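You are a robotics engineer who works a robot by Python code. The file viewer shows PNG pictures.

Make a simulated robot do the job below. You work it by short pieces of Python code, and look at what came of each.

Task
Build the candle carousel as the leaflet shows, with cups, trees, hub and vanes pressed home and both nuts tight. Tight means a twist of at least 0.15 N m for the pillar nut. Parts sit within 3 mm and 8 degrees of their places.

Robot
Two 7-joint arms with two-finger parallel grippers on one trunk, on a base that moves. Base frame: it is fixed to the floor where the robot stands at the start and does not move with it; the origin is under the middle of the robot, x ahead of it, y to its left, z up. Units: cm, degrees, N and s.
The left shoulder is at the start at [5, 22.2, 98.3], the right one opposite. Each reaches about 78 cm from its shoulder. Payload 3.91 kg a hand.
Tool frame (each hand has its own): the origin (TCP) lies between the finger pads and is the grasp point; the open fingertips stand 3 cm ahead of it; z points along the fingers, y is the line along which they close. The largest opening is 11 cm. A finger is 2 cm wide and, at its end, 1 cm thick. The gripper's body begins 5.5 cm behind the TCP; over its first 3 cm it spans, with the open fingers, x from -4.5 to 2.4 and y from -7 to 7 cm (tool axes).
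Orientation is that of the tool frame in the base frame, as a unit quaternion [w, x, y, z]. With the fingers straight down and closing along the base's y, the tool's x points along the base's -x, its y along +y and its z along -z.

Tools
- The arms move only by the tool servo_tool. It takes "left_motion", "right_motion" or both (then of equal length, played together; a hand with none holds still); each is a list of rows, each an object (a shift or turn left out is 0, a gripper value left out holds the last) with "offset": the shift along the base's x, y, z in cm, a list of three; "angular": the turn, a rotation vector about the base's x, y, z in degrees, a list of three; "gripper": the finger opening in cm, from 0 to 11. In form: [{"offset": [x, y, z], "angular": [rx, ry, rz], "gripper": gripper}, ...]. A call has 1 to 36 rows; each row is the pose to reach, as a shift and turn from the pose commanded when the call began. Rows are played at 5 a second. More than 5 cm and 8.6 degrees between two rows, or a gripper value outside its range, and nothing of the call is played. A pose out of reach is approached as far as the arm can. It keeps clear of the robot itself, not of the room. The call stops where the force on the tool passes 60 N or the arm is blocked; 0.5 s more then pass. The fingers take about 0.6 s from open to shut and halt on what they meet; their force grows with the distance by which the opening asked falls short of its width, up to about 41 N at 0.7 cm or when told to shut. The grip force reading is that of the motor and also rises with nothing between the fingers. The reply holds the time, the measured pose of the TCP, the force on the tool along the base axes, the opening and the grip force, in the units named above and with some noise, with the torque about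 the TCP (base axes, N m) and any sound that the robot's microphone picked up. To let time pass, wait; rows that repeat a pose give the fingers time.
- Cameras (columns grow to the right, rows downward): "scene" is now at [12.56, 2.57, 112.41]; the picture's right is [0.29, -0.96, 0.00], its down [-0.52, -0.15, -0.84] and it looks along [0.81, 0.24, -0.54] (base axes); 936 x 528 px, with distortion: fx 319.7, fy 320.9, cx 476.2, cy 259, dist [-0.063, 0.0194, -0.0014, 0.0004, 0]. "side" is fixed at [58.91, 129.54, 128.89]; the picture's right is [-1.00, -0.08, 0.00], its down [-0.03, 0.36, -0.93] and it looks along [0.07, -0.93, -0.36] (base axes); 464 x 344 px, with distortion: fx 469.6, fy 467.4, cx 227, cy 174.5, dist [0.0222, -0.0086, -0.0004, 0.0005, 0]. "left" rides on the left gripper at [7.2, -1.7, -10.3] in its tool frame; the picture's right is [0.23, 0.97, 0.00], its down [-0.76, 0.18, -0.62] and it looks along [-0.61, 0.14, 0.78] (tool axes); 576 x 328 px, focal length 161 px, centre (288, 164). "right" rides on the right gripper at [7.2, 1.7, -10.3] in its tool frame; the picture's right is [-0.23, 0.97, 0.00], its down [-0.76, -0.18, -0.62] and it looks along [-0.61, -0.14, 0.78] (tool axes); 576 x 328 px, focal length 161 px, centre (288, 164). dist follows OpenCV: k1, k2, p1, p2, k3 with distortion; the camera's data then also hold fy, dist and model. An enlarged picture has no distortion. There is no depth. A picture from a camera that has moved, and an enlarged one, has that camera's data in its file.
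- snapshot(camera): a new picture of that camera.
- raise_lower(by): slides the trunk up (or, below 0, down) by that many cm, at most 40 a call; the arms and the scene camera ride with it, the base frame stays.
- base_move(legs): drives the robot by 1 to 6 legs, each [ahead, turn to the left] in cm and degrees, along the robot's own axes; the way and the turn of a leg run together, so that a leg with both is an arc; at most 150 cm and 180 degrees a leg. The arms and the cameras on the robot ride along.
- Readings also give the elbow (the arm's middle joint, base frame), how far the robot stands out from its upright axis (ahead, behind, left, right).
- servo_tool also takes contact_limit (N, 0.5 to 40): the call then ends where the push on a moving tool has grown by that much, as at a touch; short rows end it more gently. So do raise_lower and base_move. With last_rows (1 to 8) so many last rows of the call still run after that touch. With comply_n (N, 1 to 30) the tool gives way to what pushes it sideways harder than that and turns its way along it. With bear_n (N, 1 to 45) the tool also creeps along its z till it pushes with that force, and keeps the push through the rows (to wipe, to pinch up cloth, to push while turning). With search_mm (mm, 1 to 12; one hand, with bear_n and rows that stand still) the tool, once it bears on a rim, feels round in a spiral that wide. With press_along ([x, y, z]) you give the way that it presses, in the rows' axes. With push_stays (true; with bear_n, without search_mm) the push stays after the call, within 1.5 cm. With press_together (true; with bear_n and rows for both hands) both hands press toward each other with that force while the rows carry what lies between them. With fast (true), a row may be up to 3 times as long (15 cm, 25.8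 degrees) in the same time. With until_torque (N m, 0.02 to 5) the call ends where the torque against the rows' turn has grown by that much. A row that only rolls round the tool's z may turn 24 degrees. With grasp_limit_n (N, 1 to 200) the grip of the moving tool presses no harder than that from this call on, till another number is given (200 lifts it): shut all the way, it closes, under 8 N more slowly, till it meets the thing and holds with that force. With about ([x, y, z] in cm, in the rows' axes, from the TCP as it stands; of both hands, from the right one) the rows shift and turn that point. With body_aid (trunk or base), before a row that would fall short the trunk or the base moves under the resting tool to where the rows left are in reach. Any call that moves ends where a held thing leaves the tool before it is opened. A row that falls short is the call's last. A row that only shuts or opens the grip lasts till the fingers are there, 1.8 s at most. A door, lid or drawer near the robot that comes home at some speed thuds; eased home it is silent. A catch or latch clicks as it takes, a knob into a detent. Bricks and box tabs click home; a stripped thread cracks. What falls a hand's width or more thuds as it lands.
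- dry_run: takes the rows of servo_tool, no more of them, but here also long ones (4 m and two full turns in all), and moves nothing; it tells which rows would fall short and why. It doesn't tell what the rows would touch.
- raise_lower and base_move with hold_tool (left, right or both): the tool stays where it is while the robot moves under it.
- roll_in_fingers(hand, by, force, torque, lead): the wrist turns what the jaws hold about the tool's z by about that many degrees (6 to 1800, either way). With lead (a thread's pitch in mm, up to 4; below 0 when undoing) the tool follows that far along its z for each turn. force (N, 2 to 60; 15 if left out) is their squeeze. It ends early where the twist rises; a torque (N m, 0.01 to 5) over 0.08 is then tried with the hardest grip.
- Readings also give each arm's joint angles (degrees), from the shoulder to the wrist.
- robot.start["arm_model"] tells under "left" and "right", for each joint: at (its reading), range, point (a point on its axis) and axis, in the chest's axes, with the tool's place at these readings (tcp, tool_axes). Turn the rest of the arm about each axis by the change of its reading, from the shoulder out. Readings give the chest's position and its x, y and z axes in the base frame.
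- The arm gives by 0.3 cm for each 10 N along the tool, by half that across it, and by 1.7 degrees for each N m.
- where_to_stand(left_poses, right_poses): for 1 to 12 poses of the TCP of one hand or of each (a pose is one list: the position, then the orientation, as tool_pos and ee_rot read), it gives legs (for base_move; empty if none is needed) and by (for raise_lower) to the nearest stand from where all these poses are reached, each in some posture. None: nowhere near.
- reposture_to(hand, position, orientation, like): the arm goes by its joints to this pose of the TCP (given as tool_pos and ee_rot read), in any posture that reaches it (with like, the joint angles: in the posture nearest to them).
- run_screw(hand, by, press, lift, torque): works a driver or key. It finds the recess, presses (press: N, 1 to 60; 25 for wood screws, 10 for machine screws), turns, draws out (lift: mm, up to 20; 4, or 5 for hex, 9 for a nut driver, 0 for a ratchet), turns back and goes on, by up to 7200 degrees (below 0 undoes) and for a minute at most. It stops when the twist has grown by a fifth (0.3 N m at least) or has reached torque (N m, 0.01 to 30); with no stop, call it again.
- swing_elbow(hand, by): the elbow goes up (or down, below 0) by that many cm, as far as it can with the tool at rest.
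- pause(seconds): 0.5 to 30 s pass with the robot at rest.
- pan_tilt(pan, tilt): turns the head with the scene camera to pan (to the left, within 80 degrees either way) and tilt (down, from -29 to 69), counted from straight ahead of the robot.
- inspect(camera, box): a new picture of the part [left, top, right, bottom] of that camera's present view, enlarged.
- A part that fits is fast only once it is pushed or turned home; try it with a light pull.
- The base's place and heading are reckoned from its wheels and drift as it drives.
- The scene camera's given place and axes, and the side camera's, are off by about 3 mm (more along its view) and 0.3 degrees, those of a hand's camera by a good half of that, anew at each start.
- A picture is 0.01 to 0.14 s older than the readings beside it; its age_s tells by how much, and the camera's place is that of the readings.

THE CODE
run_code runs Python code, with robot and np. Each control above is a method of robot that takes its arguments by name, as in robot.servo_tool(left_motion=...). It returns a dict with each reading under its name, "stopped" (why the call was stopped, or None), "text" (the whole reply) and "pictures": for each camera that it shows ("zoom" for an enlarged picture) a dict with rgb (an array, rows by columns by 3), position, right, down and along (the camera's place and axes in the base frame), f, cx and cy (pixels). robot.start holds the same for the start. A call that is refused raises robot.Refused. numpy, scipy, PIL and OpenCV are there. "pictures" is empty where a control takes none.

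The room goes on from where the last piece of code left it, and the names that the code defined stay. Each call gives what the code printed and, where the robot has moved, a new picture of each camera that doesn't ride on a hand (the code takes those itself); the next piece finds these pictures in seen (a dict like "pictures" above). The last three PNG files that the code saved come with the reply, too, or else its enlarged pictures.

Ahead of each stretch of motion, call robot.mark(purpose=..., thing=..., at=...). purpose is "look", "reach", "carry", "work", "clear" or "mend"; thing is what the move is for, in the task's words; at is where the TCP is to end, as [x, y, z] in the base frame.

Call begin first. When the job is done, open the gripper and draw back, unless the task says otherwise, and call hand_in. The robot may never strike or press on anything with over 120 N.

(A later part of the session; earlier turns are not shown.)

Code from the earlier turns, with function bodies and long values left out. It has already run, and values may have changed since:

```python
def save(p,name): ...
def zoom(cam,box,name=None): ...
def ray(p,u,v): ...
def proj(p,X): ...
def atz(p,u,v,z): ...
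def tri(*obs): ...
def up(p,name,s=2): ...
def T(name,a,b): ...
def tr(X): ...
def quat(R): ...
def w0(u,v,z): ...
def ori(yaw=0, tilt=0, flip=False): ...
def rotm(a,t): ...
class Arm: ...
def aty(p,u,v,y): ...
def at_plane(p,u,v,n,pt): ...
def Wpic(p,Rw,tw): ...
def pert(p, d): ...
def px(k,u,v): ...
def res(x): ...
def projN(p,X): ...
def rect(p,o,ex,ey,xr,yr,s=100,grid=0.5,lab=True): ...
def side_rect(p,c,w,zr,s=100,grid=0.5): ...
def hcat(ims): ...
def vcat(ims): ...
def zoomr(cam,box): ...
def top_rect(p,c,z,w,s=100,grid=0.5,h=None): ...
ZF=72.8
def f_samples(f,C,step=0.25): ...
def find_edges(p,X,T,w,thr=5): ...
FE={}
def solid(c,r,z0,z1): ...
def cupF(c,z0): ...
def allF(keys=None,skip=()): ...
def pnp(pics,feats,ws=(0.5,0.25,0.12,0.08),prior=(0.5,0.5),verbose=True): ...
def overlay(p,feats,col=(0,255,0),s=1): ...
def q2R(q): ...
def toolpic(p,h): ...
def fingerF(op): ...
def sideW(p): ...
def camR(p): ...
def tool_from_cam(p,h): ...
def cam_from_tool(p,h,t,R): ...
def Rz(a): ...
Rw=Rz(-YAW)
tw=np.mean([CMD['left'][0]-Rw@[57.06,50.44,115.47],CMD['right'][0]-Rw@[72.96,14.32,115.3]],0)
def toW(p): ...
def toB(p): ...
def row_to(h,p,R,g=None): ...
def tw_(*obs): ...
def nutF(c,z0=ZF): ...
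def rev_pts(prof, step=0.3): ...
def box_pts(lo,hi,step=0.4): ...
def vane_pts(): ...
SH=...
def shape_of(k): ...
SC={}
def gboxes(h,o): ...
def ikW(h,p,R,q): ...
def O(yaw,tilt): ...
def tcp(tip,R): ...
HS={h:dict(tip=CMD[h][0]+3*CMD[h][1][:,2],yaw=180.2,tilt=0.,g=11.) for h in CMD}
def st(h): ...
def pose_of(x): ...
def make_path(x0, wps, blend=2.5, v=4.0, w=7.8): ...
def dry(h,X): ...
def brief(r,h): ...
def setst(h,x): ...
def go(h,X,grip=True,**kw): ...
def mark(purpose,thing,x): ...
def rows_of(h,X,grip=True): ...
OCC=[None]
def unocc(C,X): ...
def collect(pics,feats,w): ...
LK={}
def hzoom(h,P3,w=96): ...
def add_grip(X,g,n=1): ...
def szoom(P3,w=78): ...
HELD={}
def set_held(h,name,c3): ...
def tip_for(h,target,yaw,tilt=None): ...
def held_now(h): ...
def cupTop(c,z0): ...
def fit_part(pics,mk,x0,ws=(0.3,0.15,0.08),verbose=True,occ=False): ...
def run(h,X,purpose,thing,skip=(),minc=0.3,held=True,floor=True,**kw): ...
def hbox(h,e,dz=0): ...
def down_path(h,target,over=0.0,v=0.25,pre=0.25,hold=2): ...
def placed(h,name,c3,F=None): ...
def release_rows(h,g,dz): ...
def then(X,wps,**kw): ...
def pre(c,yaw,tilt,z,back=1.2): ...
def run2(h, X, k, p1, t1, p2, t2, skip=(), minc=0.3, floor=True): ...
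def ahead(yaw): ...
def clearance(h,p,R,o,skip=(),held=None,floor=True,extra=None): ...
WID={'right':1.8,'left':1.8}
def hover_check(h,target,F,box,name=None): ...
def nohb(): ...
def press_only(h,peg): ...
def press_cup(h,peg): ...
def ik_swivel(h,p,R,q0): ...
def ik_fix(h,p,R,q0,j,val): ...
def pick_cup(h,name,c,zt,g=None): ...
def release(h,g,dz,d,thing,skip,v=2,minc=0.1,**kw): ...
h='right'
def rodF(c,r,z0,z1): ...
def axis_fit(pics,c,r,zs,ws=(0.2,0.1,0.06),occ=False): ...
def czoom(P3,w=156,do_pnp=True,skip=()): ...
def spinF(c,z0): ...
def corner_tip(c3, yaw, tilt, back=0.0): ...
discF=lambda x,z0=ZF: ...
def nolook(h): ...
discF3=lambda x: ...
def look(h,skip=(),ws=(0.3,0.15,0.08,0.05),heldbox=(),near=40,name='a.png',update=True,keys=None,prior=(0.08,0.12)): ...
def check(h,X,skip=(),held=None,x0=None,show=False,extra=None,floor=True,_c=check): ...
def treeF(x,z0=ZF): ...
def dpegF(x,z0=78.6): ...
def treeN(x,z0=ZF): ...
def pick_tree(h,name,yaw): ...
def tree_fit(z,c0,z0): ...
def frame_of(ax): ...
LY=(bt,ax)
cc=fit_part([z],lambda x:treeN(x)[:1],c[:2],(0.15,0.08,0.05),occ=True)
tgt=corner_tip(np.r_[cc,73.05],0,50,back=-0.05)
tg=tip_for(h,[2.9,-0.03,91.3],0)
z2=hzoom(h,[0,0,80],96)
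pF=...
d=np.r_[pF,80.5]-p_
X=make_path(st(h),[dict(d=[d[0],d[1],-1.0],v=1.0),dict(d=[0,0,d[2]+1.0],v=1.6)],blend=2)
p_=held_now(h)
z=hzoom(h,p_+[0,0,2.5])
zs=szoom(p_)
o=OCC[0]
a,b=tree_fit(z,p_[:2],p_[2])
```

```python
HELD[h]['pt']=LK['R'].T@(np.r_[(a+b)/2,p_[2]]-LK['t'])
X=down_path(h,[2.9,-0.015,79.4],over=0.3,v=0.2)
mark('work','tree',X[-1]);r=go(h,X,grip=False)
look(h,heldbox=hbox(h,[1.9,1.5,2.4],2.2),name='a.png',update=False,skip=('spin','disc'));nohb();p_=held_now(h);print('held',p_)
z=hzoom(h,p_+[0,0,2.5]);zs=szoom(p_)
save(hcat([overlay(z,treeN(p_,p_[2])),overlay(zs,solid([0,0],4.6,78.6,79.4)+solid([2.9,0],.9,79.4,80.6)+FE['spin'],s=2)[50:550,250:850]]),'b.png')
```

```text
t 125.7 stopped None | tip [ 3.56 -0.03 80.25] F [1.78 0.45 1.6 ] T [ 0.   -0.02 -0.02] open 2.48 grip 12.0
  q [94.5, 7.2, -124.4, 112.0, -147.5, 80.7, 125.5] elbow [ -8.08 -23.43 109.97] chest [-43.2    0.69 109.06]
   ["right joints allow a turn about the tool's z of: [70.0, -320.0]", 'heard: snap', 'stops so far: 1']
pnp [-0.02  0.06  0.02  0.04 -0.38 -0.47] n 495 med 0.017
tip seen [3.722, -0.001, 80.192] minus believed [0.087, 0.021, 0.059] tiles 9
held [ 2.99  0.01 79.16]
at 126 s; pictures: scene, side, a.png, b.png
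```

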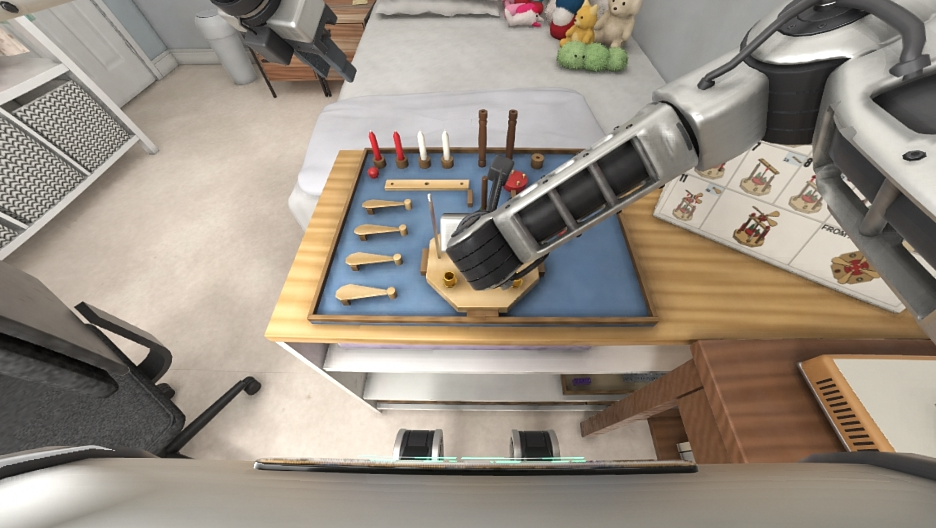

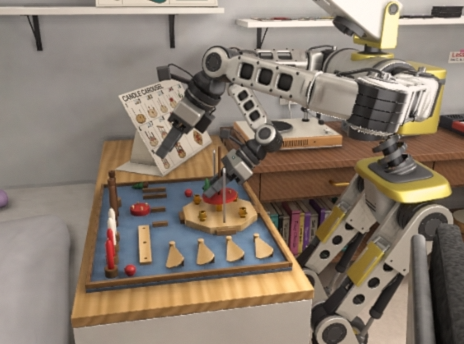

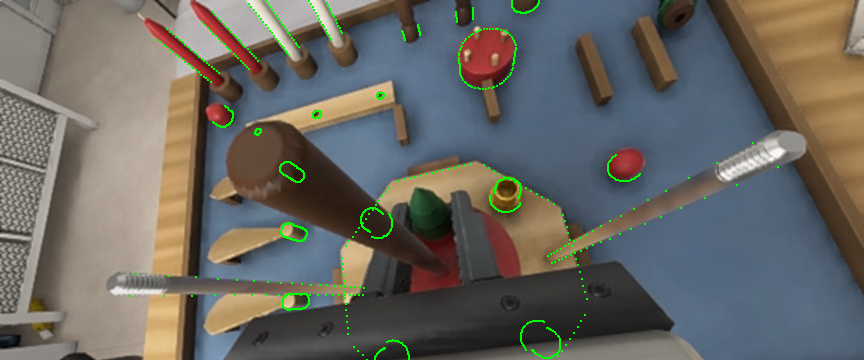

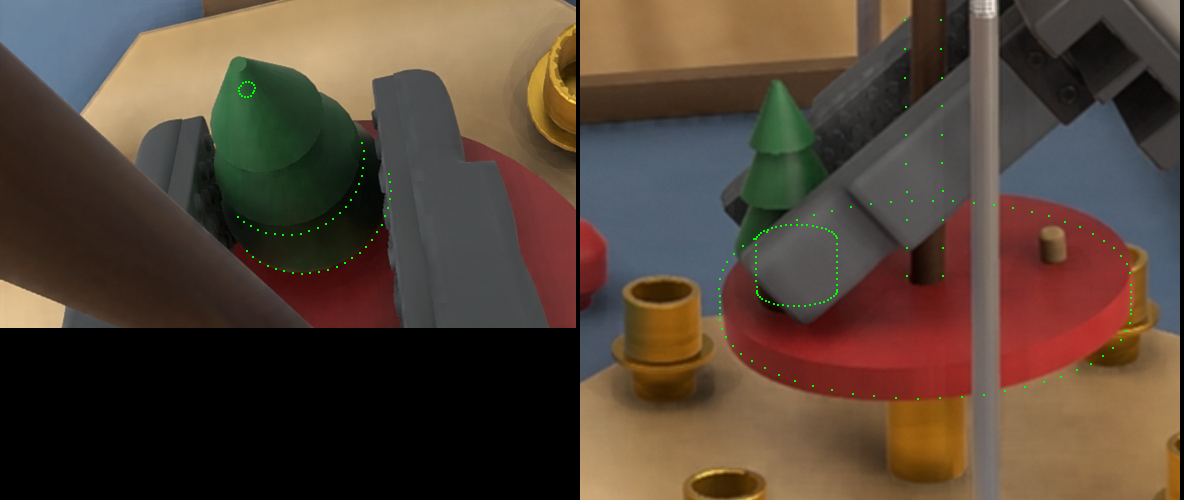

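```python
placed(h,'tree1',[2.9,0,79.4])
x0=st(h);x0[2]+=0.25;x1=x0.copy();x1[5]=3.5
X=then(np.array([x0,x1,x1]),[dict(d=[-0.4,0,3.0],v=1.5),dict(d=[-0.3,0,10.5],v=3.5)],blend=1.5)
r=run(h,X,'clear','tree',skip=('tree1','disc'),minc=0.5,grasp_limit_n=15)
WID[h]=0.
tn=np.array([16.85,-23.15,73.78])
X=make_path(st(h),[dict(tip=[10,-13,93],tilt=35,g=2),dict(tip=tn+[-0.5,0,7],yaw=-8,tilt=12,g=0),dict(tip=tn+[0,0,2.5],v=2.2)])
r=run(h,X,'mend','tree',minc=0.5)
look(h,name='a.png');z=hzoom(h,[20,-23.5,74],110);zs=szoom([21,-23,74])
tp,bt=LY[0]+5.25*LY[1],LY[0]
def lyF(bt,ax):
    Fm=frame_of(ax);F=[]
    for s,r_ in((0,.9),(1.25,1.3),(2.62,1.05),(3.8,.75)):
        a=np.linspace(0,2*np.pi,25);Pp=bt+s*ax+r_*(np.cos(a)[:,None]*Fm[:,0]+np.sin(a)[:,None]*Fm[:,1]);F+=[('seg',p,q) for p,q in zip(Pp[:-1],Pp[1:])]
    return F
zc=czoom([0,0,81],skip=('disc',))
save(hcat([overlay(z,lyF(*LY)),overlay(zs,lyF(*LY)),overlay(zc,FE['disc']+FE['spin'])[50:450,280:680]]),'b.png')
```

```text
10 rows; tight (cm,row): {('body', 'spin'): (0.81, 1), ('finger', 'spin'): (1.35, 8)}
t 128.3 stopped None | tip [ 2.8  -0.15 93.85] F [-0.37  0.93 -0.1 ] T [ 0.    0.01 -0.01] open 3.44 grip 0.2
  q [111.9, 13.3, -110.4, 121.1, -127.4, 84.0, 115.5] elbow [-10.47 -26.27 118.95] chest [-43.12   0.76 108.74]
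   ["right joints allow a turn about the tool's z of: [100.0, -230.0]", 'stops so far: 1']
13 rows; tight (cm,row): {('finger', 'tree2'): (1.44, 13)}
t 131.4 stopped None | tip [ 16.78 -23.06  76.25] F [ 0.26 -0.18 -0.2 ] T [ 0.02 -0.01 -0.01] open 0.0 grip 13.2
  q [91.3, 30.7, -115.8, 65.1, -86.9, 59.0, 44.2] elbow [-11.71 -34.72 108.15] chest [-43.38   0.59 108.44]
   ["right joints allow a turn about the tool's z of: [130.0, -210.0]", 'stops so far: 1']
pnp [-0.    0.05  0.15 -0.43 -0.01 -0.25] n 172 med 0.007
tip seen [16.858, -23.186, 76.412] minus believed [0.008, -0.036, 0.132] tiles 6
pnp [-0.09 -0.08 -0.02  0.02  0.01  0.13] n 321 med 0.018
at 131 s; pictures: scene, side, a.png, b.png
```

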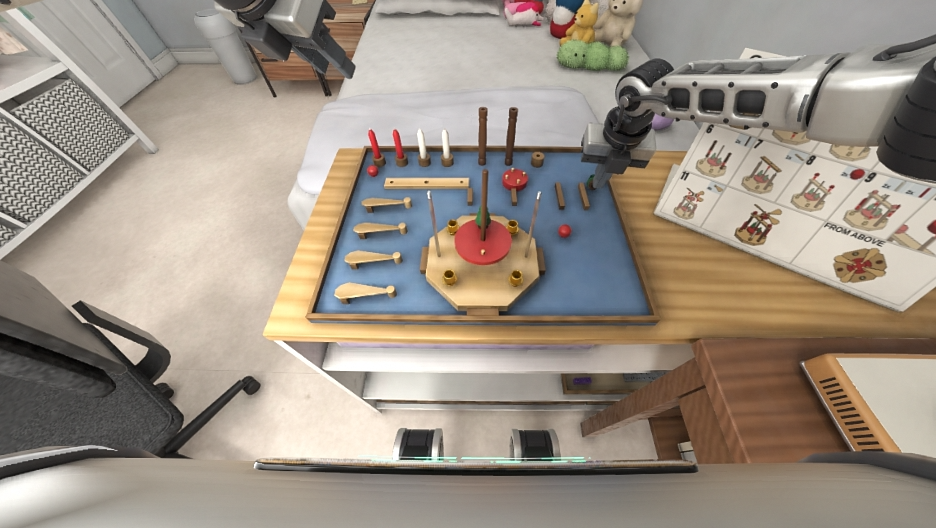

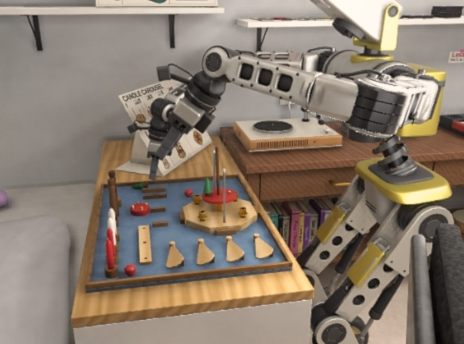

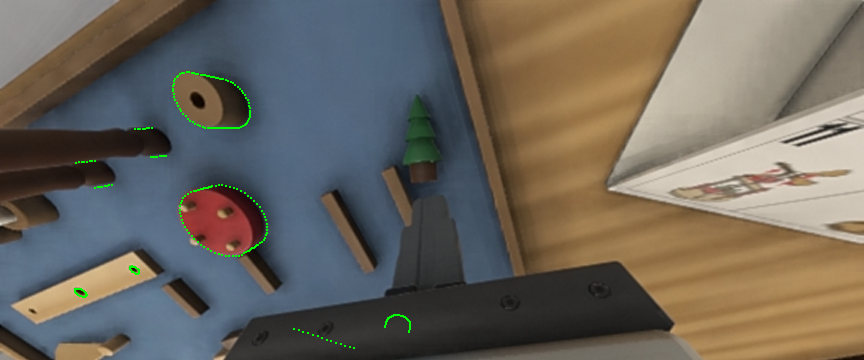

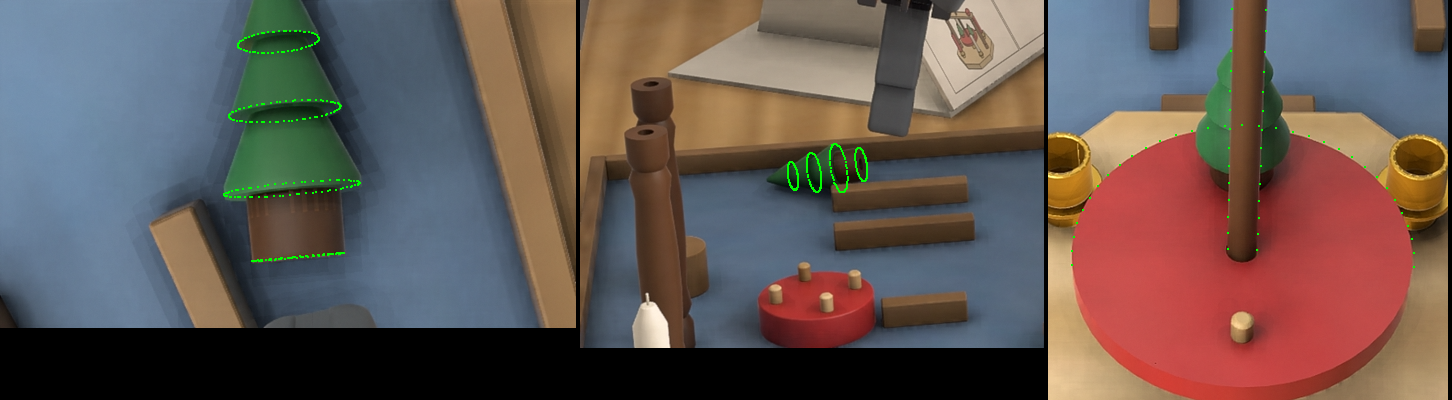

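```python
e=tn+2.35*ahead(-10)
X=make_path(st(h),[dict(tip=tn,v=1.2),dict(tip=e,v=0.45)],blend=1.2)
X=then(X,[dict(d=-0.4*ahead(-10)+[0,0,0.3],n=1),dict(d=[0,0,2.2],v=1.3),dict(d=1.6*ahead(-12)+[0,0,0.4],g=3.5,n=2.5)],blend=1.2)
r=run(h,X,'mend','tree',skip=('tree2',),minc=0.25)
look(h,name=None);z=hzoom(h,[22,-24,74],120);zs=szoom([22,-23,74])
LY1=(LY[0]+1.85*ahead(-10),LY[1])
save(hcat([overlay(z,lyF(*LY1),s=1.5),overlay(zs,lyF(*LY1),s=2)[150:550,150:750]]),'b.png')
```

```text
16 rows; tight (cm,row): {('finger', 'blocks'): (0.54, 3), ('finger', 'floor'): (0.78, 7)}
t 135.0 stopped None | tip [ 20.25 -23.8   76.58] F [ 0.08 -0.85  0.5 ] T [ 0.03  0.02 -0.03] open 3.46 grip 0.0
  q [88.1, 24.6, -112.4, 49.7, -83.3, 61.2, 34.4] elbow [-10.1  -31.89 107.  ] chest [-43.37   0.58 108.44]
   ["right joints allow a turn about the tool's z of: [140.0, -200.0]", 'stops so far: 1']
pnp [-0.04  0.12  0.07 -0.45 -0.11 -0.21] n 186 med 0.006
tip seen [20.337, -23.797, 76.723] minus believed [0.002, 0.024, 0.043] tiles 4
at 135 s; pictures: scene, side, b.png
```

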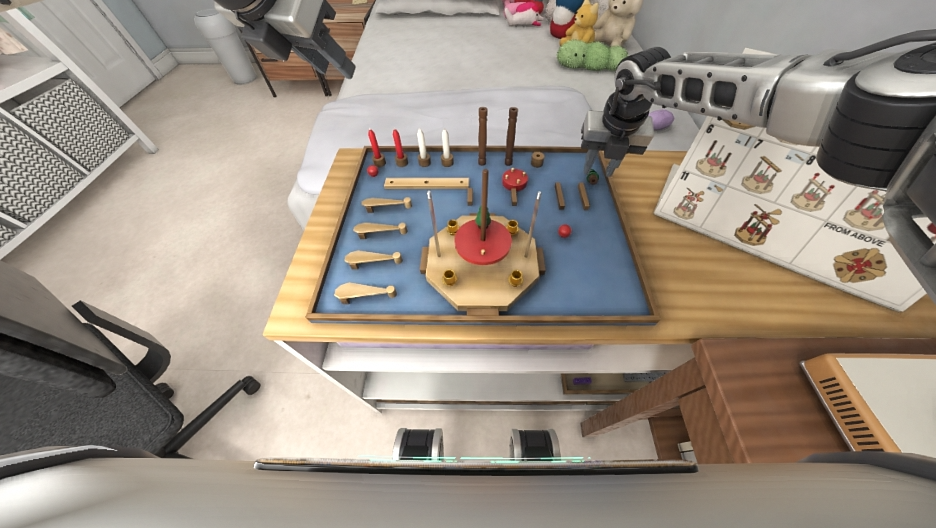

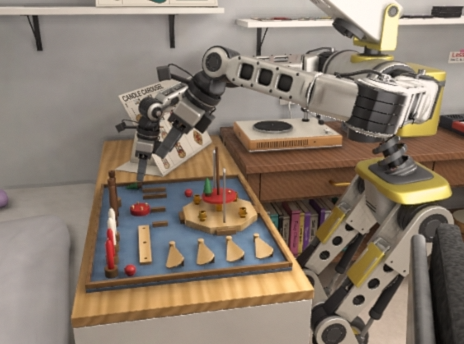

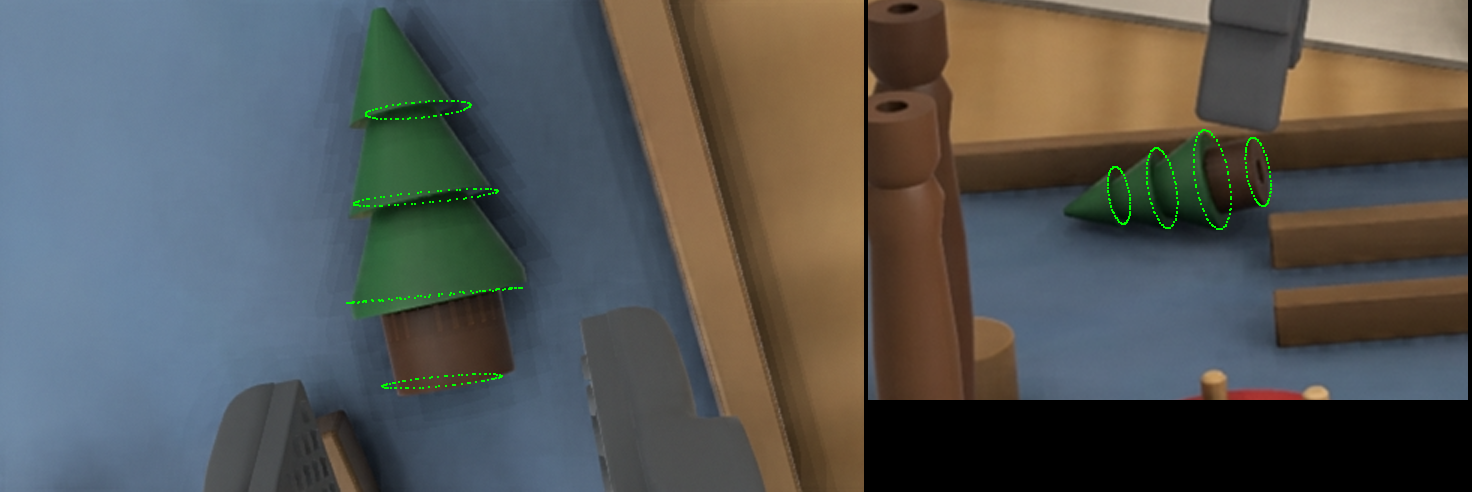

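```python
def ly_from(z,tipx,l,r_):
    tp=atz(z,*tipx,73.31);a=atz(z,*l,74.1);b=atz(z,*r_,74.1);m=(a+b)/2;ax=tp-m;hd=np.degrees(np.arctan2(ax[1],ax[0]))
    ax=ahead(hd)*np.cos(np.radians(11.7))-[0,0,np.sin(np.radians(11.7))];m[2]=74.1
    print('rim',m,'width',np.linalg.norm(a-b),'heading',hd,'len',np.linalg.norm(tp-m));return m,hd,ax
m,hd,ax=ly_from(z,np.array([378,8])/1.5,np.array([355,316])/1.5,np.array([525,277])/1.5)
SC['tree2']=SH['tree']@frame_of(ax).T+m-1.25*ax
def tip_contact(P3,yaw,tilt,cp): return np.array(P3,float)-O(yaw,tilt)@(np.array(cp,float)-[0,0,3])
CP1=[-0.1,0,2.25]
tg=tip_contact(m,hd,12,CP1)
X=make_path(st(h),[dict(tip=tg+[-0.1,0,1.9],yaw=hd,v=1.2),dict(tip=tg,v=0.7)],blend=1.5)
X=add_grip(np.vstack([X,X[-1]]),0)
WID[h]=2.5
r=run(h,X,'mend','tree',skip=('tree2',),minc=0.2,grasp_limit_n=15);HS[h]['g']=0.
look(h,name=None);z=hzoom(h,m+ax,120);zs=szoom(m)
save(hcat([overlay(z,lyF(m-1.25*ax,ax),s=1.5),overlay(zs,lyF(m-1.25*ax,ax),s=2)[150:550,150:750]]),'b.png')
```

```text
rim [ 21.31 -23.82  74.1 ] width 2.5797576818185637 heading -8.181223711690443 len 3.983489645808634
8 rows; tight (cm,row): {('finger', 'rim'): (0.43, 5), ('finger', 'floor'): (0.39, 6)}
t 137.7 stopped None | tip [ 21.42 -23.93  73.16] F [ 0.38 -0.52 -0.6 ] T [ 0.02  0.   -0.01] open 2.45 grip 12.3
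  q [82.3, 19.0, -110.8, 37.2, -81.6, 59.5, 28.2] elbow [ -9.76 -29.45 103.9 ] chest [-43.37   0.58 108.44]
   ["right joints allow a turn about the tool's z of: [140.0, -200.0]", 'stops so far: 1']
pnp [-0.26 -0.26 -0.41  0.86 -1.36 -0.11] n 134 med 0.009
tip seen [21.648, -23.89, 72.913] minus believed [0.084, -0.038, -0.475] tiles 4
NOT UPDATED: large
at 138 s; pictures: scene, side, b.png
```

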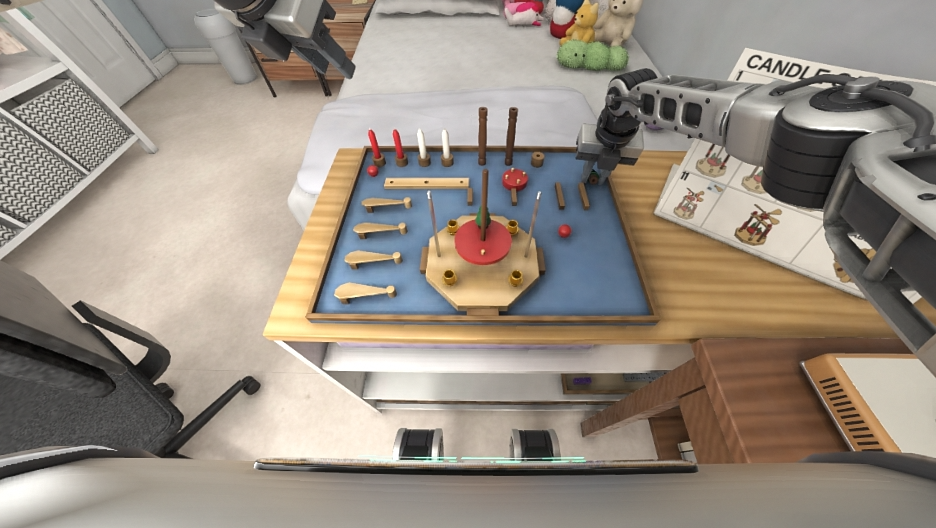

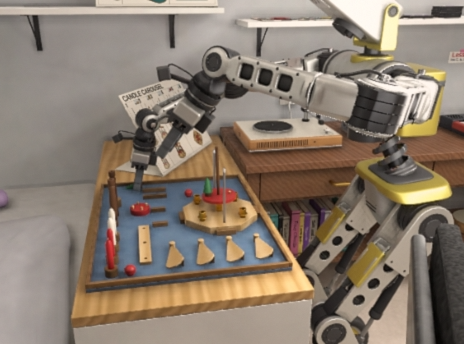

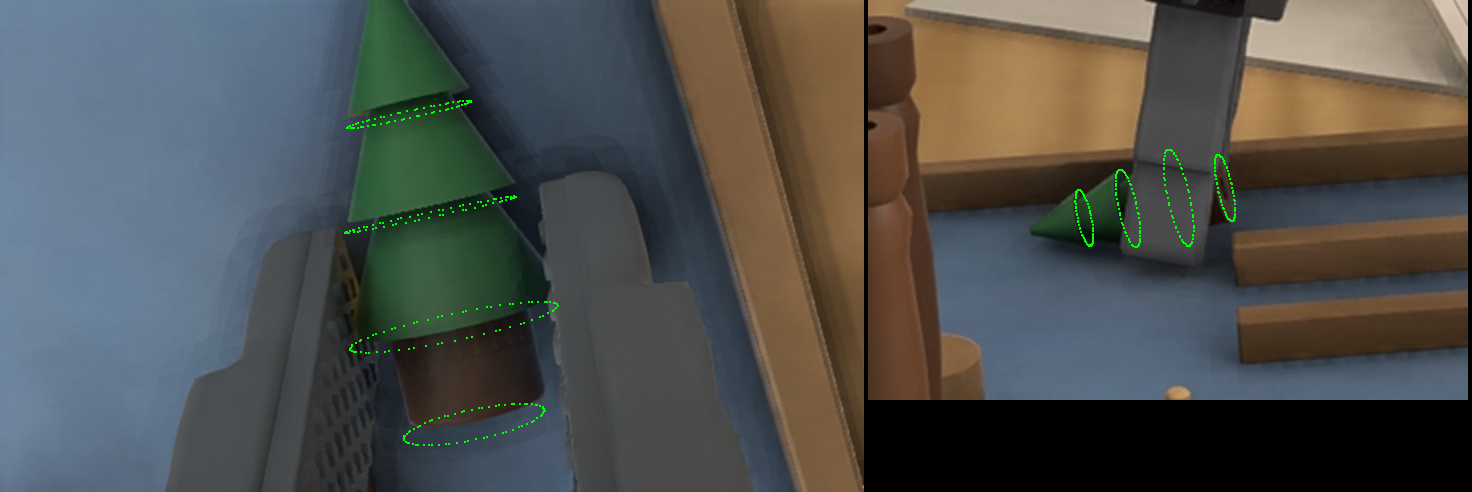

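```python
nolook(h)
HELD[h]=dict(name='tree2',pt=np.array(CP1,float),axis=LK['R'].T@ax,cloud=(SC.pop('tree2')-LK['t'])@LK['R'])
CP2=[-0.15,0,2.48]
PS=np.array([-1.5,-20.0,74.12]);ys=-5
XA=make_path(st(h),[dict(d=[0,0,3.3],v=1.8),dict(tip=tip_contact(PS+[2,0,3.0],ys,12,CP1),yaw=ys),dict(tip=tip_contact(PS+[0,0,0.6],ys,12,CP1),v=1.6),dict(tip=tip_contact(PS,ys,12,CP1),v=0.4)],blend=2)
check(h,XA,held=HELD[h]['cloud'])
def pitch_path(x0,P3,yaw,t0,t1,cp0,cp1,g,n):
    s=np.linspace(0,1,n+1)[1:];s=0.5*s+0.5*(3*s*s-2*s**3)
    return np.array([np.r_[tip_contact(P3,yaw,t0+(t1-t0)*k,np.array(cp0)+(np.array(cp1)-cp0)*min(1,2.5*k)),yaw,t0+(t1-t0)*k,g] for k in s])
XB=pitch_path(XA[-1],PS,ys,12,-45,CP1,CP2,3.3,9)
check(h,XB,x0=XA[-1])
YP=-12
def tc(P3,yaw,tilt): return dict(tip=tip_contact(P3,yaw,tilt,CP2),yaw=yaw,tilt=tilt)
XC=make_path(XB[-1],[dict(d=[0,0,2.0],v=1.5,g=2.5),tc([-6,-16,82],ys,-15),tc([-9,-7,86],-8,20),tc([-6.5,0,85],YP,50),tc([-2.9,0,83],YP,56.7),dict(d=[0,0,-1.2],v=1)])
cl=(SH['tree']@frame_of(ahead(ys)*np.cos(np.radians(11.7))-[0,0,np.sin(np.radians(11.7))]).T-1.25*(ahead(ys)*np.cos(np.radians(11.7))-[0,0,np.sin(np.radians(11.7))]))@O(ys,-45)+CP2
check(h,XC,x0=XB[-1],held=cl,skip=('disc',))
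XX=np.vstack([XA[::3],XA[-1:],XB[1::2],XB[-1:],XC[1::2],XC[-1:]]);print(len(XX));dry(h,XX)
for x in(XB[-1],XC[-1]):
    for q3 in(-115,-135):print(ik_fix(h,*pose_of(x),[90,20,q3,90,-110,80,80],2,q3))
```

```text
13 rows; tight (cm,row): {('finger', 'floor'): (0.41, 13), ('finger', 'blocks'): (1.07, 2)}
9 rows; tight (cm,row): {('finger', 'floor'): (0.16, 9)}
19 rows; tight (cm,row): {('finger', 'floor'): (0.31, 1), ('held', 'spin'): (1.2, 18)}
21
dry: every row is in reach
(array([  79.24,   21.18, -115.  ,   47.04,  -55.84,  102.16,   26.97]), np.float64(1.231536294727898e-11))
(array([  85.81,   16.82, -135.  ,   47.04,  -38.96,   96.39,   21.6 ]), np.float64(4.1782190341192745e-14))
(array([  82.12,    2.39, -115.  ,  116.69, -151.26,  110.51,  130.59]), np.float64(3.947493023451751e-14))
(array([ 111.75,  -18.74, -135.  ,  116.7 , -124.72,   85.17,  158.21]), np.float64(2.7847898566751083e-14))
at 138 s; pictures: scene, side
```

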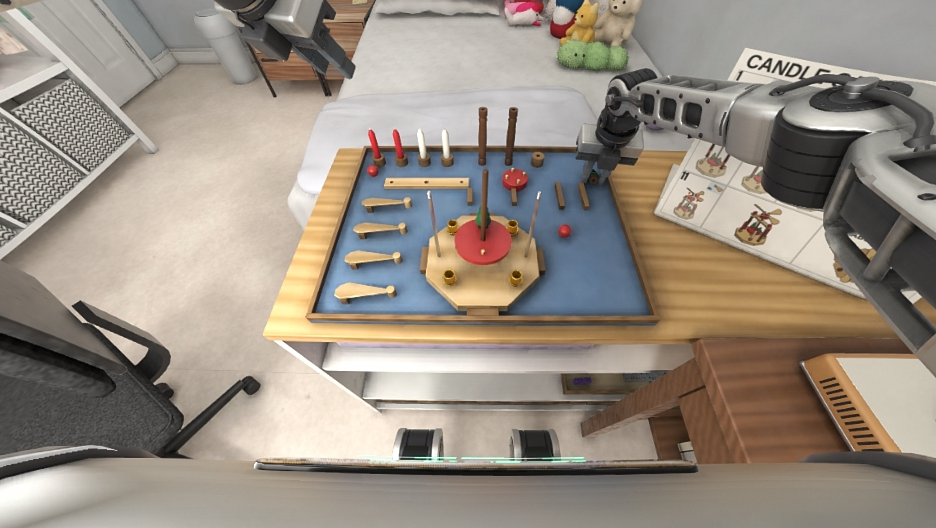

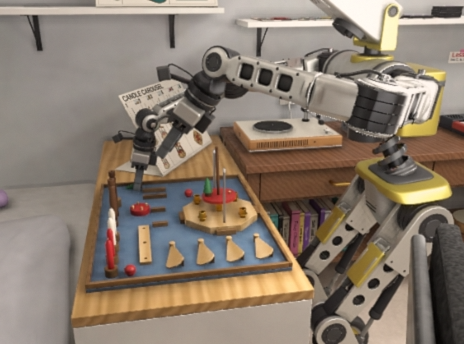

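```python
mark('mend','tree',XA[-1]);r=go(h,XA,grip=False)
look(h,name=None,heldbox=hbox(h,[3,1.5,1.5],0.5));print('rim',held_now(h))
zs=szoom(PS);ax2=ahead(ys)*np.cos(np.radians(11.7))-[0,0,np.sin(np.radians(11.7))]
z=hzoom(h,PS+ax2,120)
save(hcat([overlay(z,lyF(PS-1.25*ax2,ax2),s=1.5),overlay(zs,lyF(PS-1.25*ax2,ax2),s=2)[150:550,150:750]]),'b.png')
```

```text
t 140.7 stopped None | tip [ -1.22 -20.01  73.28] F [-0.04  0.22  0.8 ] T [ 0.02  0.   -0.02] open 2.45 grip 12.6
  q [93.8, 47.0, -124.3, 113.8, -115.0, 57.9, 81.4] elbow [-16.39 -42.09 109.55] chest [-43.09   0.53 109.08]
   ["right joints allow a turn about the tool's z of: [100.0, -260.0]", 'stops so far: 1']
pnp [ 0.17 -0.1  -0.52  1.05  0.01  0.4 ] n 98 med 0.011
tip seen [-1.09, -19.889, 72.928] minus believed [0.157, 0.133, -0.479] tiles 5
NOT UPDATED: large
rim [ -1.34 -19.88  73.64]
at 141 s; pictures: scene, side, b.png
```

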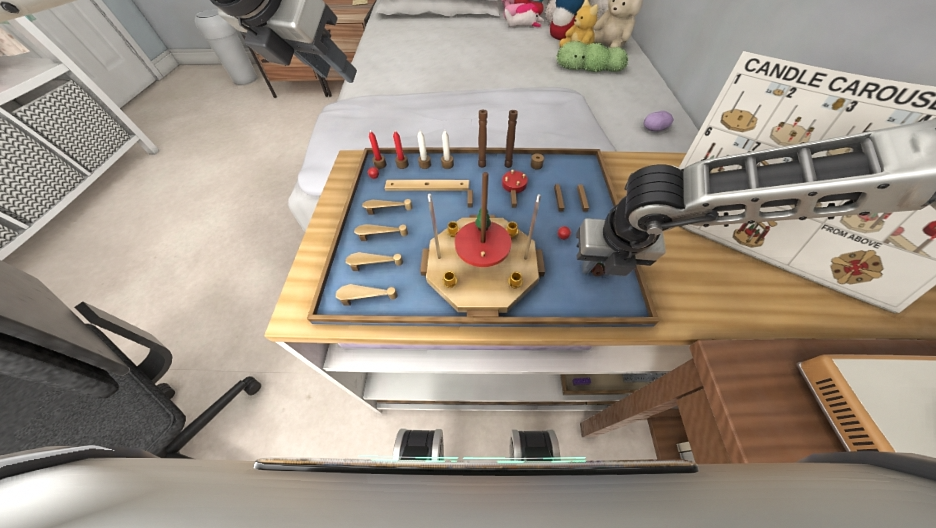

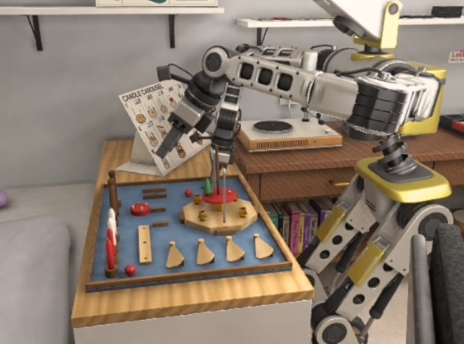

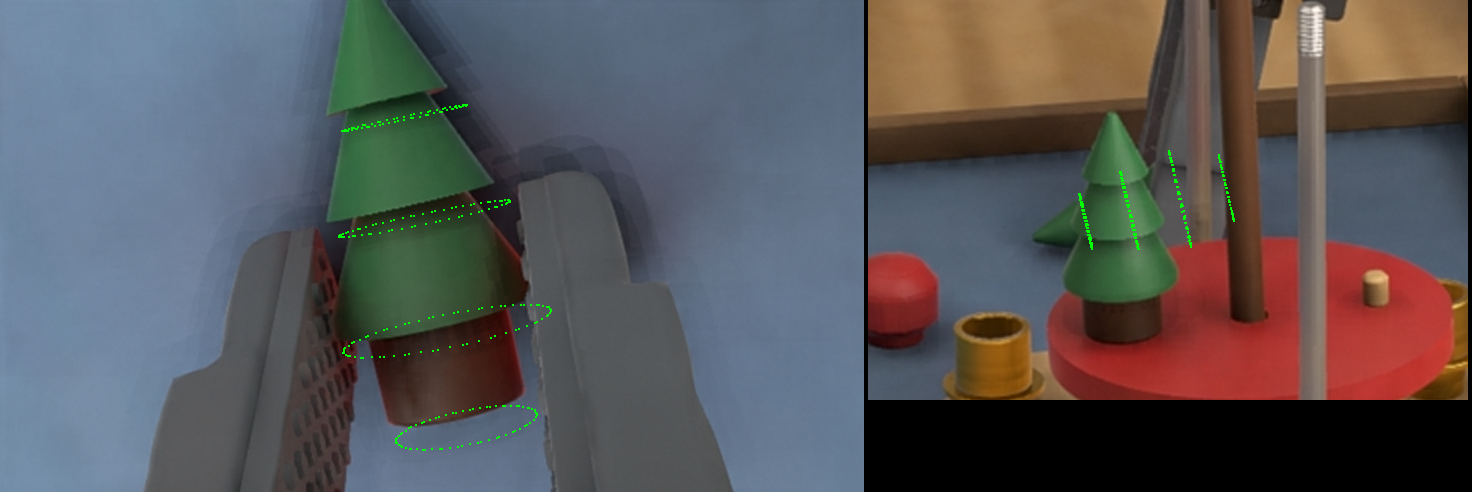

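```python
FE.pop('spin');FE.pop('disc')
look(h,name=None,heldbox=hbox(h,[3,1.5,1.5],0.5));print('rim',held_now(h))
HELD.pop(h)
x0=st(h);x0[5]=3.4
XB=np.vstack([x0,pitch_path(x0,PS+[0,0,0.35],ys,12,-45,CP1,CP2,3.4,9)])
r=run(h,XB,'mend','tree',minc=0.2)
look(h,name='a.png');z=hzoom(h,PS+ax2,120);zs=szoom(PS)
save(hcat([overlay(z,lyF(PS-1.25*ax2,ax2),s=1.5),overlay(zs,lyF(PS-1.25*ax2,ax2),s=2)[150:550,150:750]]),'b.png')
```

```text
pnp [ 0.2  -0.1  -0.48  0.94  0.12  0.39] n 97 med 0.01
tip seen [-1.095, -19.914, 72.976] minus believed [0.152, 0.109, -0.432] tiles 5
NOT UPDATED: large
rim [ -1.35 -19.9   73.69]
10 rows; tight (cm,row): {('finger', 'floor'): (0.41, 1)}
t 143.4 stopped None | tip [ -1.87 -19.96  73.81] F [ 0.39 -0.11 -0.6 ] T [-0.03  0.01  0.  ] open 3.45 grip 0.1
  q [78.8, 20.7, -115.6, 46.4, -55.4, 101.8, 26.6] elbow [-10.31 -30.26 102.62] chest [-43.1    0.52 109.04]
   ["right joints allow a turn about the tool's z of: [150.0, -200.0]", 'stops so far: 1']
pnp [ 0.03  0.08 -0.15 -0.1   0.07 -0.02] n 208 med 0.019
tip seen [-1.736, -19.904, 73.855] minus believed [0.024, 0.074, -0.141] tiles 4
at 143 s; pictures: scene, side, a.png, b.png
```

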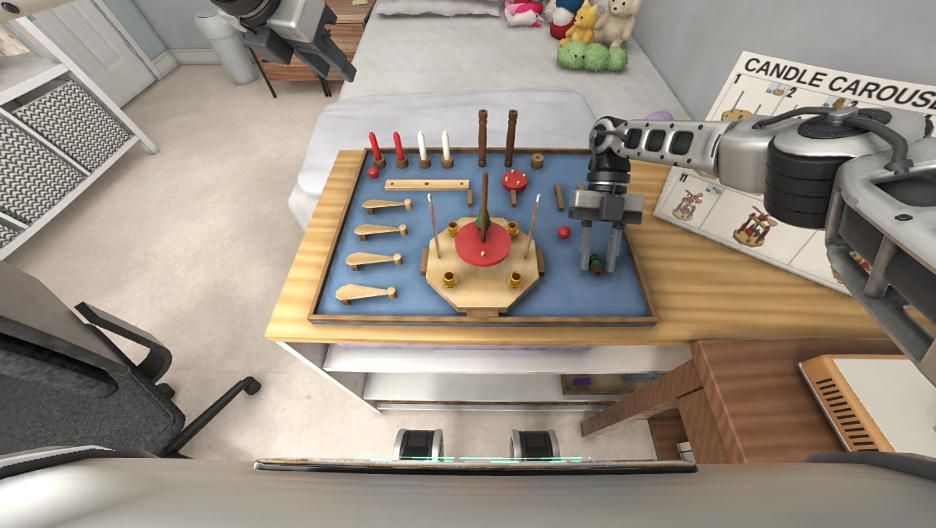

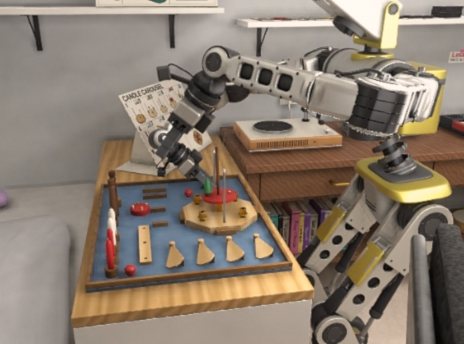

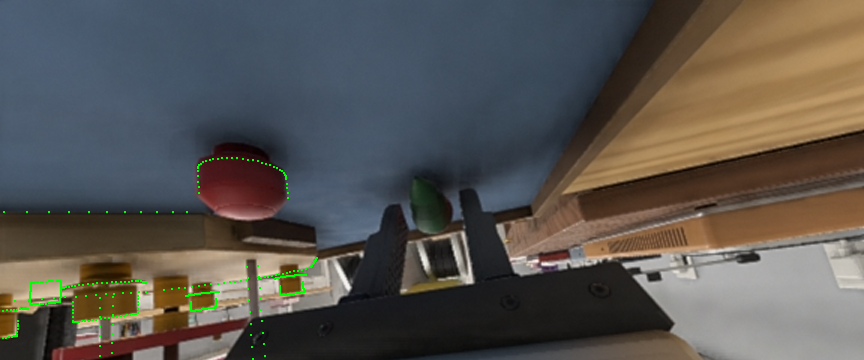

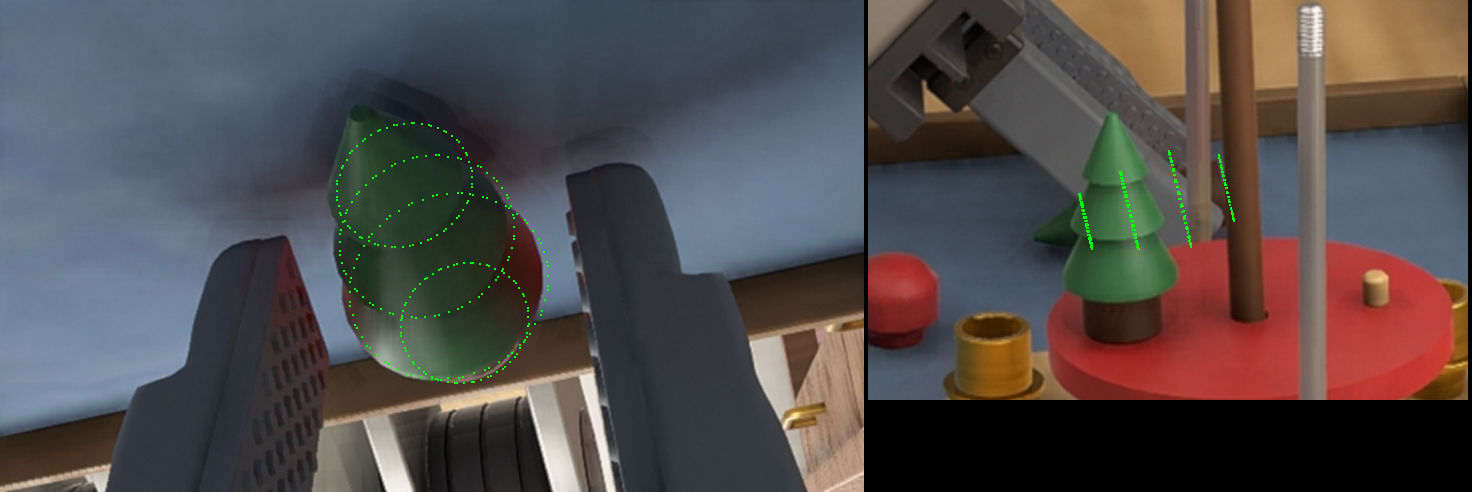

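```python
zc=czoom([-1,-14,74],w=200)
z6=Wpic(zoomr('scene',[560,235,640,290]),Rw,tw);z6.update({k:zc[k] for k in('position','right','down','along')})
save(overlay(z6,lyF(PS+[0,.08,0]-1.25*ax2,ax2)),'b.png')
print(atz(zs,(1033-868+150)/2,(240+150)/2,73.31),at_plane(zs,(1033-868+150)/2,(240+150)/2,[0,1,0],np.array([0,-20.27,0])),PS+3.98*ax2)
```

```text
pnp [-0.14  0.    0.01 -0.   -0.    0.  ] n 171 med 0.016
[  2.42 -19.81  73.31] [  2.36 -20.27  73.12] [  2.38 -20.34  73.31]
at 143 s; pictures: b.png
```

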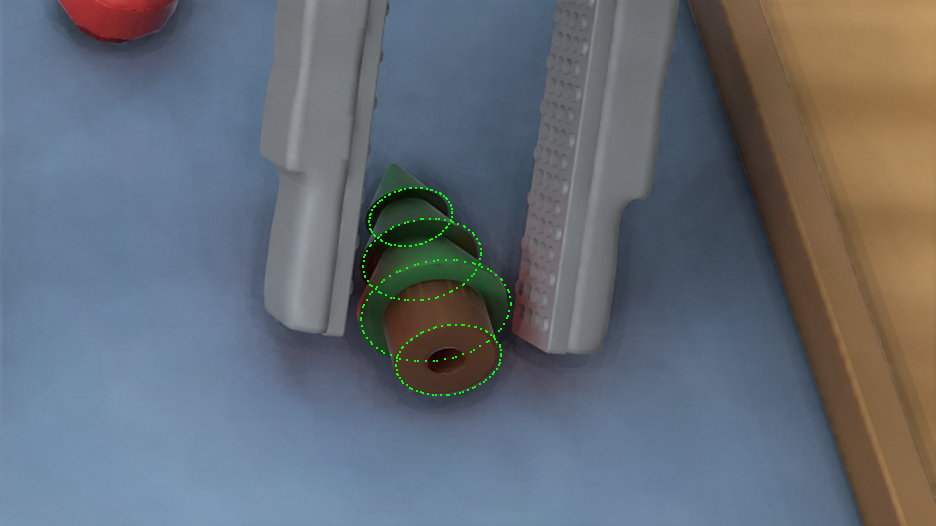

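```python
tg=tip_contact(PS+[0,0.08,0],ys,-45,CP2)
x1=st(h);x1[:3]=tg
X=add_grip(np.array([x1,x1]),0)
r=run(h,X,'mend','tree',minc=0.1,grasp_limit_n=15);HS[h]['g']=0.
assert 2.35<r[h+'_opening']<2.62
nolook(h);z=hzoom(h,PS+ax2,120);im1=overlay(z,lyF(PS+[0,.08,0]-1.25*ax2,ax2))
HELD[h]=dict(name='tree2',pt=np.array(CP2)-1.25*O(ys,-45).T@ax2,axis=O(ys,-45).T@ax2,cloud=cl)
XC=make_path(st(h),[dict(d=[0,0,2.0],v=1.3),tc([-6,-16,82],ys,-15),tc([-9,-7,86],-8,20),tc([-6.8,0,85],YP,50),tc([-3.1,0,83.4],YP,56.7),dict(d=[0,0,-0.8],v=0.8)],w=7)
r=run(h,XC,'carry','tree',minc=0.2,grip=False)
look(h,heldbox=hbox(h,[1.9,1.5,2.4],2.2),name='a.png');nohb();p_=held_now(h);print('held',p_)
z=hzoom(h,p_+[0,0,2.5]);zs=szoom(p_)
save(hcat([im1[:,100:450],overlay(z,treeN(p_,p_[2])),overlay(zs,treeN(p_,p_[2])+solid(p_,.9,p_[2],p_[2]+1.2),s=2)[50:550,250:750]]),'b.png')
```

```text
3 rows; tight (cm,row): {('finger', 'floor'): (0.16, 1)}
t 145.0 stopped None | tip [ -1.87 -20.07  73.58] F [0.34 0.11 0.  ] T [ 0.01 -0.02  0.04] open 2.43 grip 12.0
  q [78.6, 20.7, -115.6, 46.2, -55.6, 101.6, 26.4] elbow [-10.2  -30.22 102.45] chest [-43.09   0.52 109.04]
   ["right joints allow a turn about the tool's z of: [150.0, -200.0]", 'stops so far: 1']
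20 rows; tight (cm,row): {('finger', 'floor'): (0.3, 1), ('held', 'spin'): (1.4, 20)}
t 149.3 stopped None | tip [-2.71  0.02 82.46] F [ 0.32  0.02 -0.2 ] T [ 0.02 -0.01 -0.05] open 2.43 grip 12.9
  q [101.5, -9.6, -128.2, 117.4, -132.7, 96.8, 149.7] elbow [ -9.18 -15.03 113.55] chest [-43.24   0.61 108.84]
   ["right joints allow a turn about the tool's z of: [50.0, -80.0]", 'stops so far: 1']
pnp [-0.06  0.   -0.08  0.02 -0.16 -0.09] n 612 med 0.018
tip seen [-2.616, -0.114, 82.381] minus believed [-0.022, -0.007, -0.058] tiles 6
held [-3.12 -0.01 81.29]
at 149 s; pictures: scene, side, a.png, b.png
```

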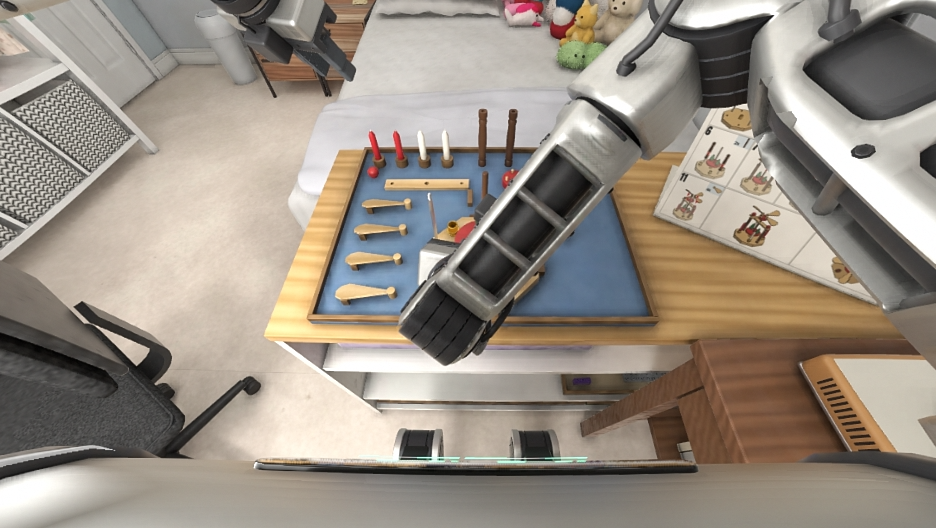

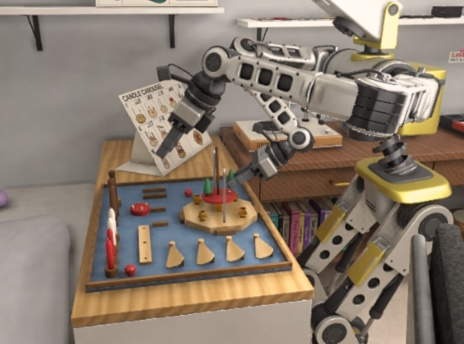

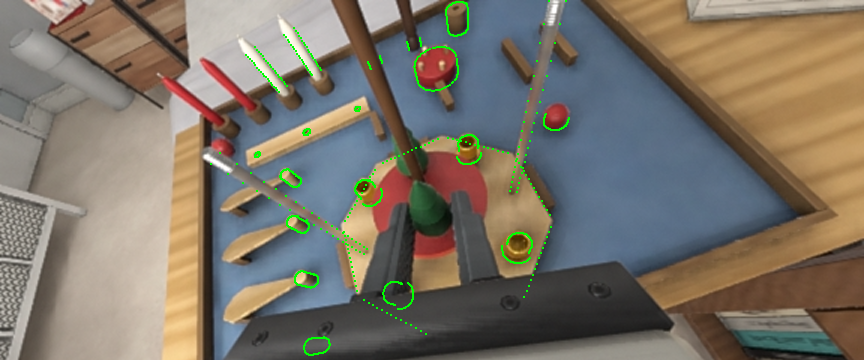

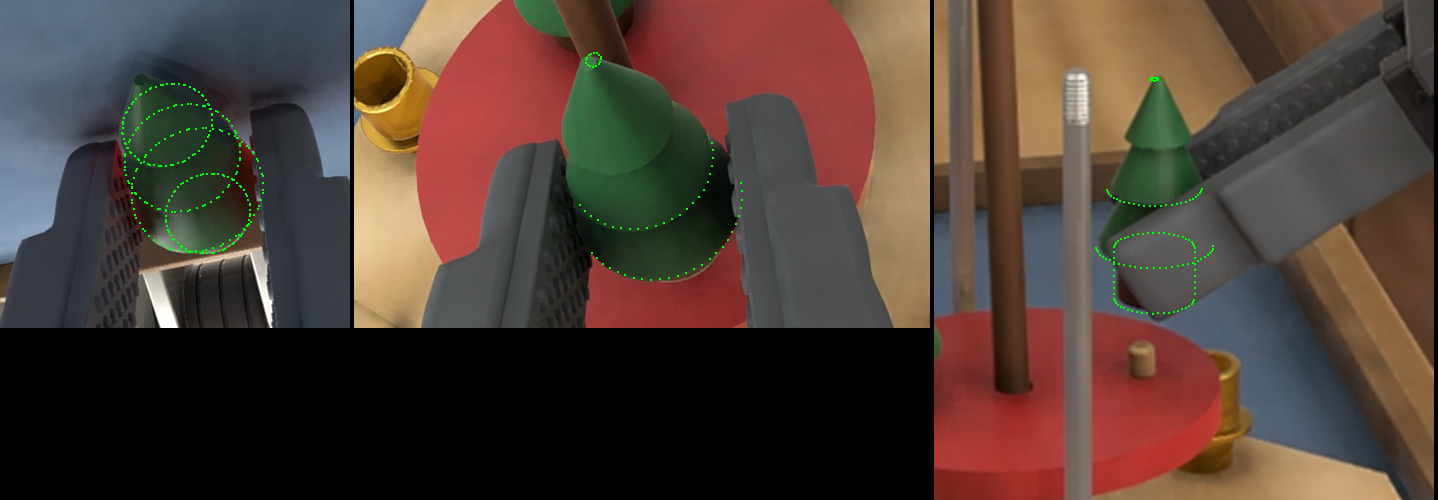

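```python
o=OCC[0];OCC[0]=(o[0],o[1],o[2],o[3]+0.3,[])
a,b=tree_fit(z,p_[:2],p_[2]);OCC[0]=None
def pegF3(x): return [('cyl',x,0.3,x[2]+.1,x[2]+.55),('circ',[x[0],x[1],x[2]],0.3,'near')]
pN=fit_part([zc,zs],pegF3,[-2.78,0.05,79.55],(0.2,0.1,0.06))
tt=at_plane(zs,(1154-934+250)/2,(76+50)/2,[0,1,0],np.r_[b,0]);print('tip from side',tt)
m_=projN(zc,pN).astype(int)
save(hcat([overlay(zc,pegF3(pN),s=4)[max(0,4*m_[1]-150):4*m_[1]+150,max(0,4*m_[0]-150):4*m_[0]+150],overlay(zs,pegF3(pN),s=4)[650:950,750:1100]]),'b.png')
```

```text
fit [-3.152, -0.003] n 19 med 0.005
fit [-3.141, 0.058] n 15 med 0.009
fit [-2.849, -0.006, 79.526] n 39 med 0.007
tip from side [-3.13  0.06 86.56]
at 149 s; pictures: b.png
```

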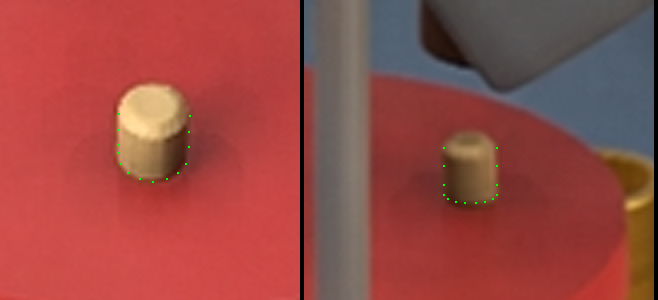

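```python
HELD[h]['pt']=LK['R'].T@(np.array([-3.155,-0.015,81.34])-LK['t'])
d=np.array([-2.83,-0.006,80.5])-held_now(h)
X=make_path(st(h),[dict(d=d,n=2),dict(d=[0,0,-0.9],v=0.2),dict(d=[-0.1,0,-0.5],v=0.2)],blend=1.0);X=np.vstack([X,X[-1],X[-1]])
mark('work','tree',X[-1]);r=go(h,X,grip=False)
look(h,heldbox=hbox(h,[1.9,1.5,2.4],2.2),name=None,update=False);nohb();p_=held_now(h);print('held',p_)
z=hzoom(h,p_+[0,0,2.5]);zs=szoom([0,0,82])
save(hcat([overlay(z,treeN(p_,p_[2])),overlay(zs,solid([0,0],4.6,78.6,79.4)+rodF([0,0],.4,80,92),s=2)[0:600,150:850]]),'b.png')
```

```text
t 152.0 stopped None | tip [-2.43 -0.16 80.36] F [-0.79  0.53  3.4 ] T [-0.03 -0.06  0.02] open 2.43 grip 12.0
  q [95.7, -8.6, -129.4, 114.7, -137.7, 98.3, 148.3] elbow [ -8.69 -15.43 110.77] chest [-43.31   0.7  109.1 ]
   ["right joints allow a turn about the tool's z of: [50.0, -330.0]", 'heard: snap', 'stops so far: 1']
pnp [-0.09 -0.01  0.11  0.01 -0.33 -0.03] n 584 med 0.016
tip seen [-2.402, -0.116, 80.289] minus believed [-0.011, -0.011, 0.148] tiles 7
held [-2.94 -0.02 79.25]
at 152 s; pictures: scene, side, b.png
```

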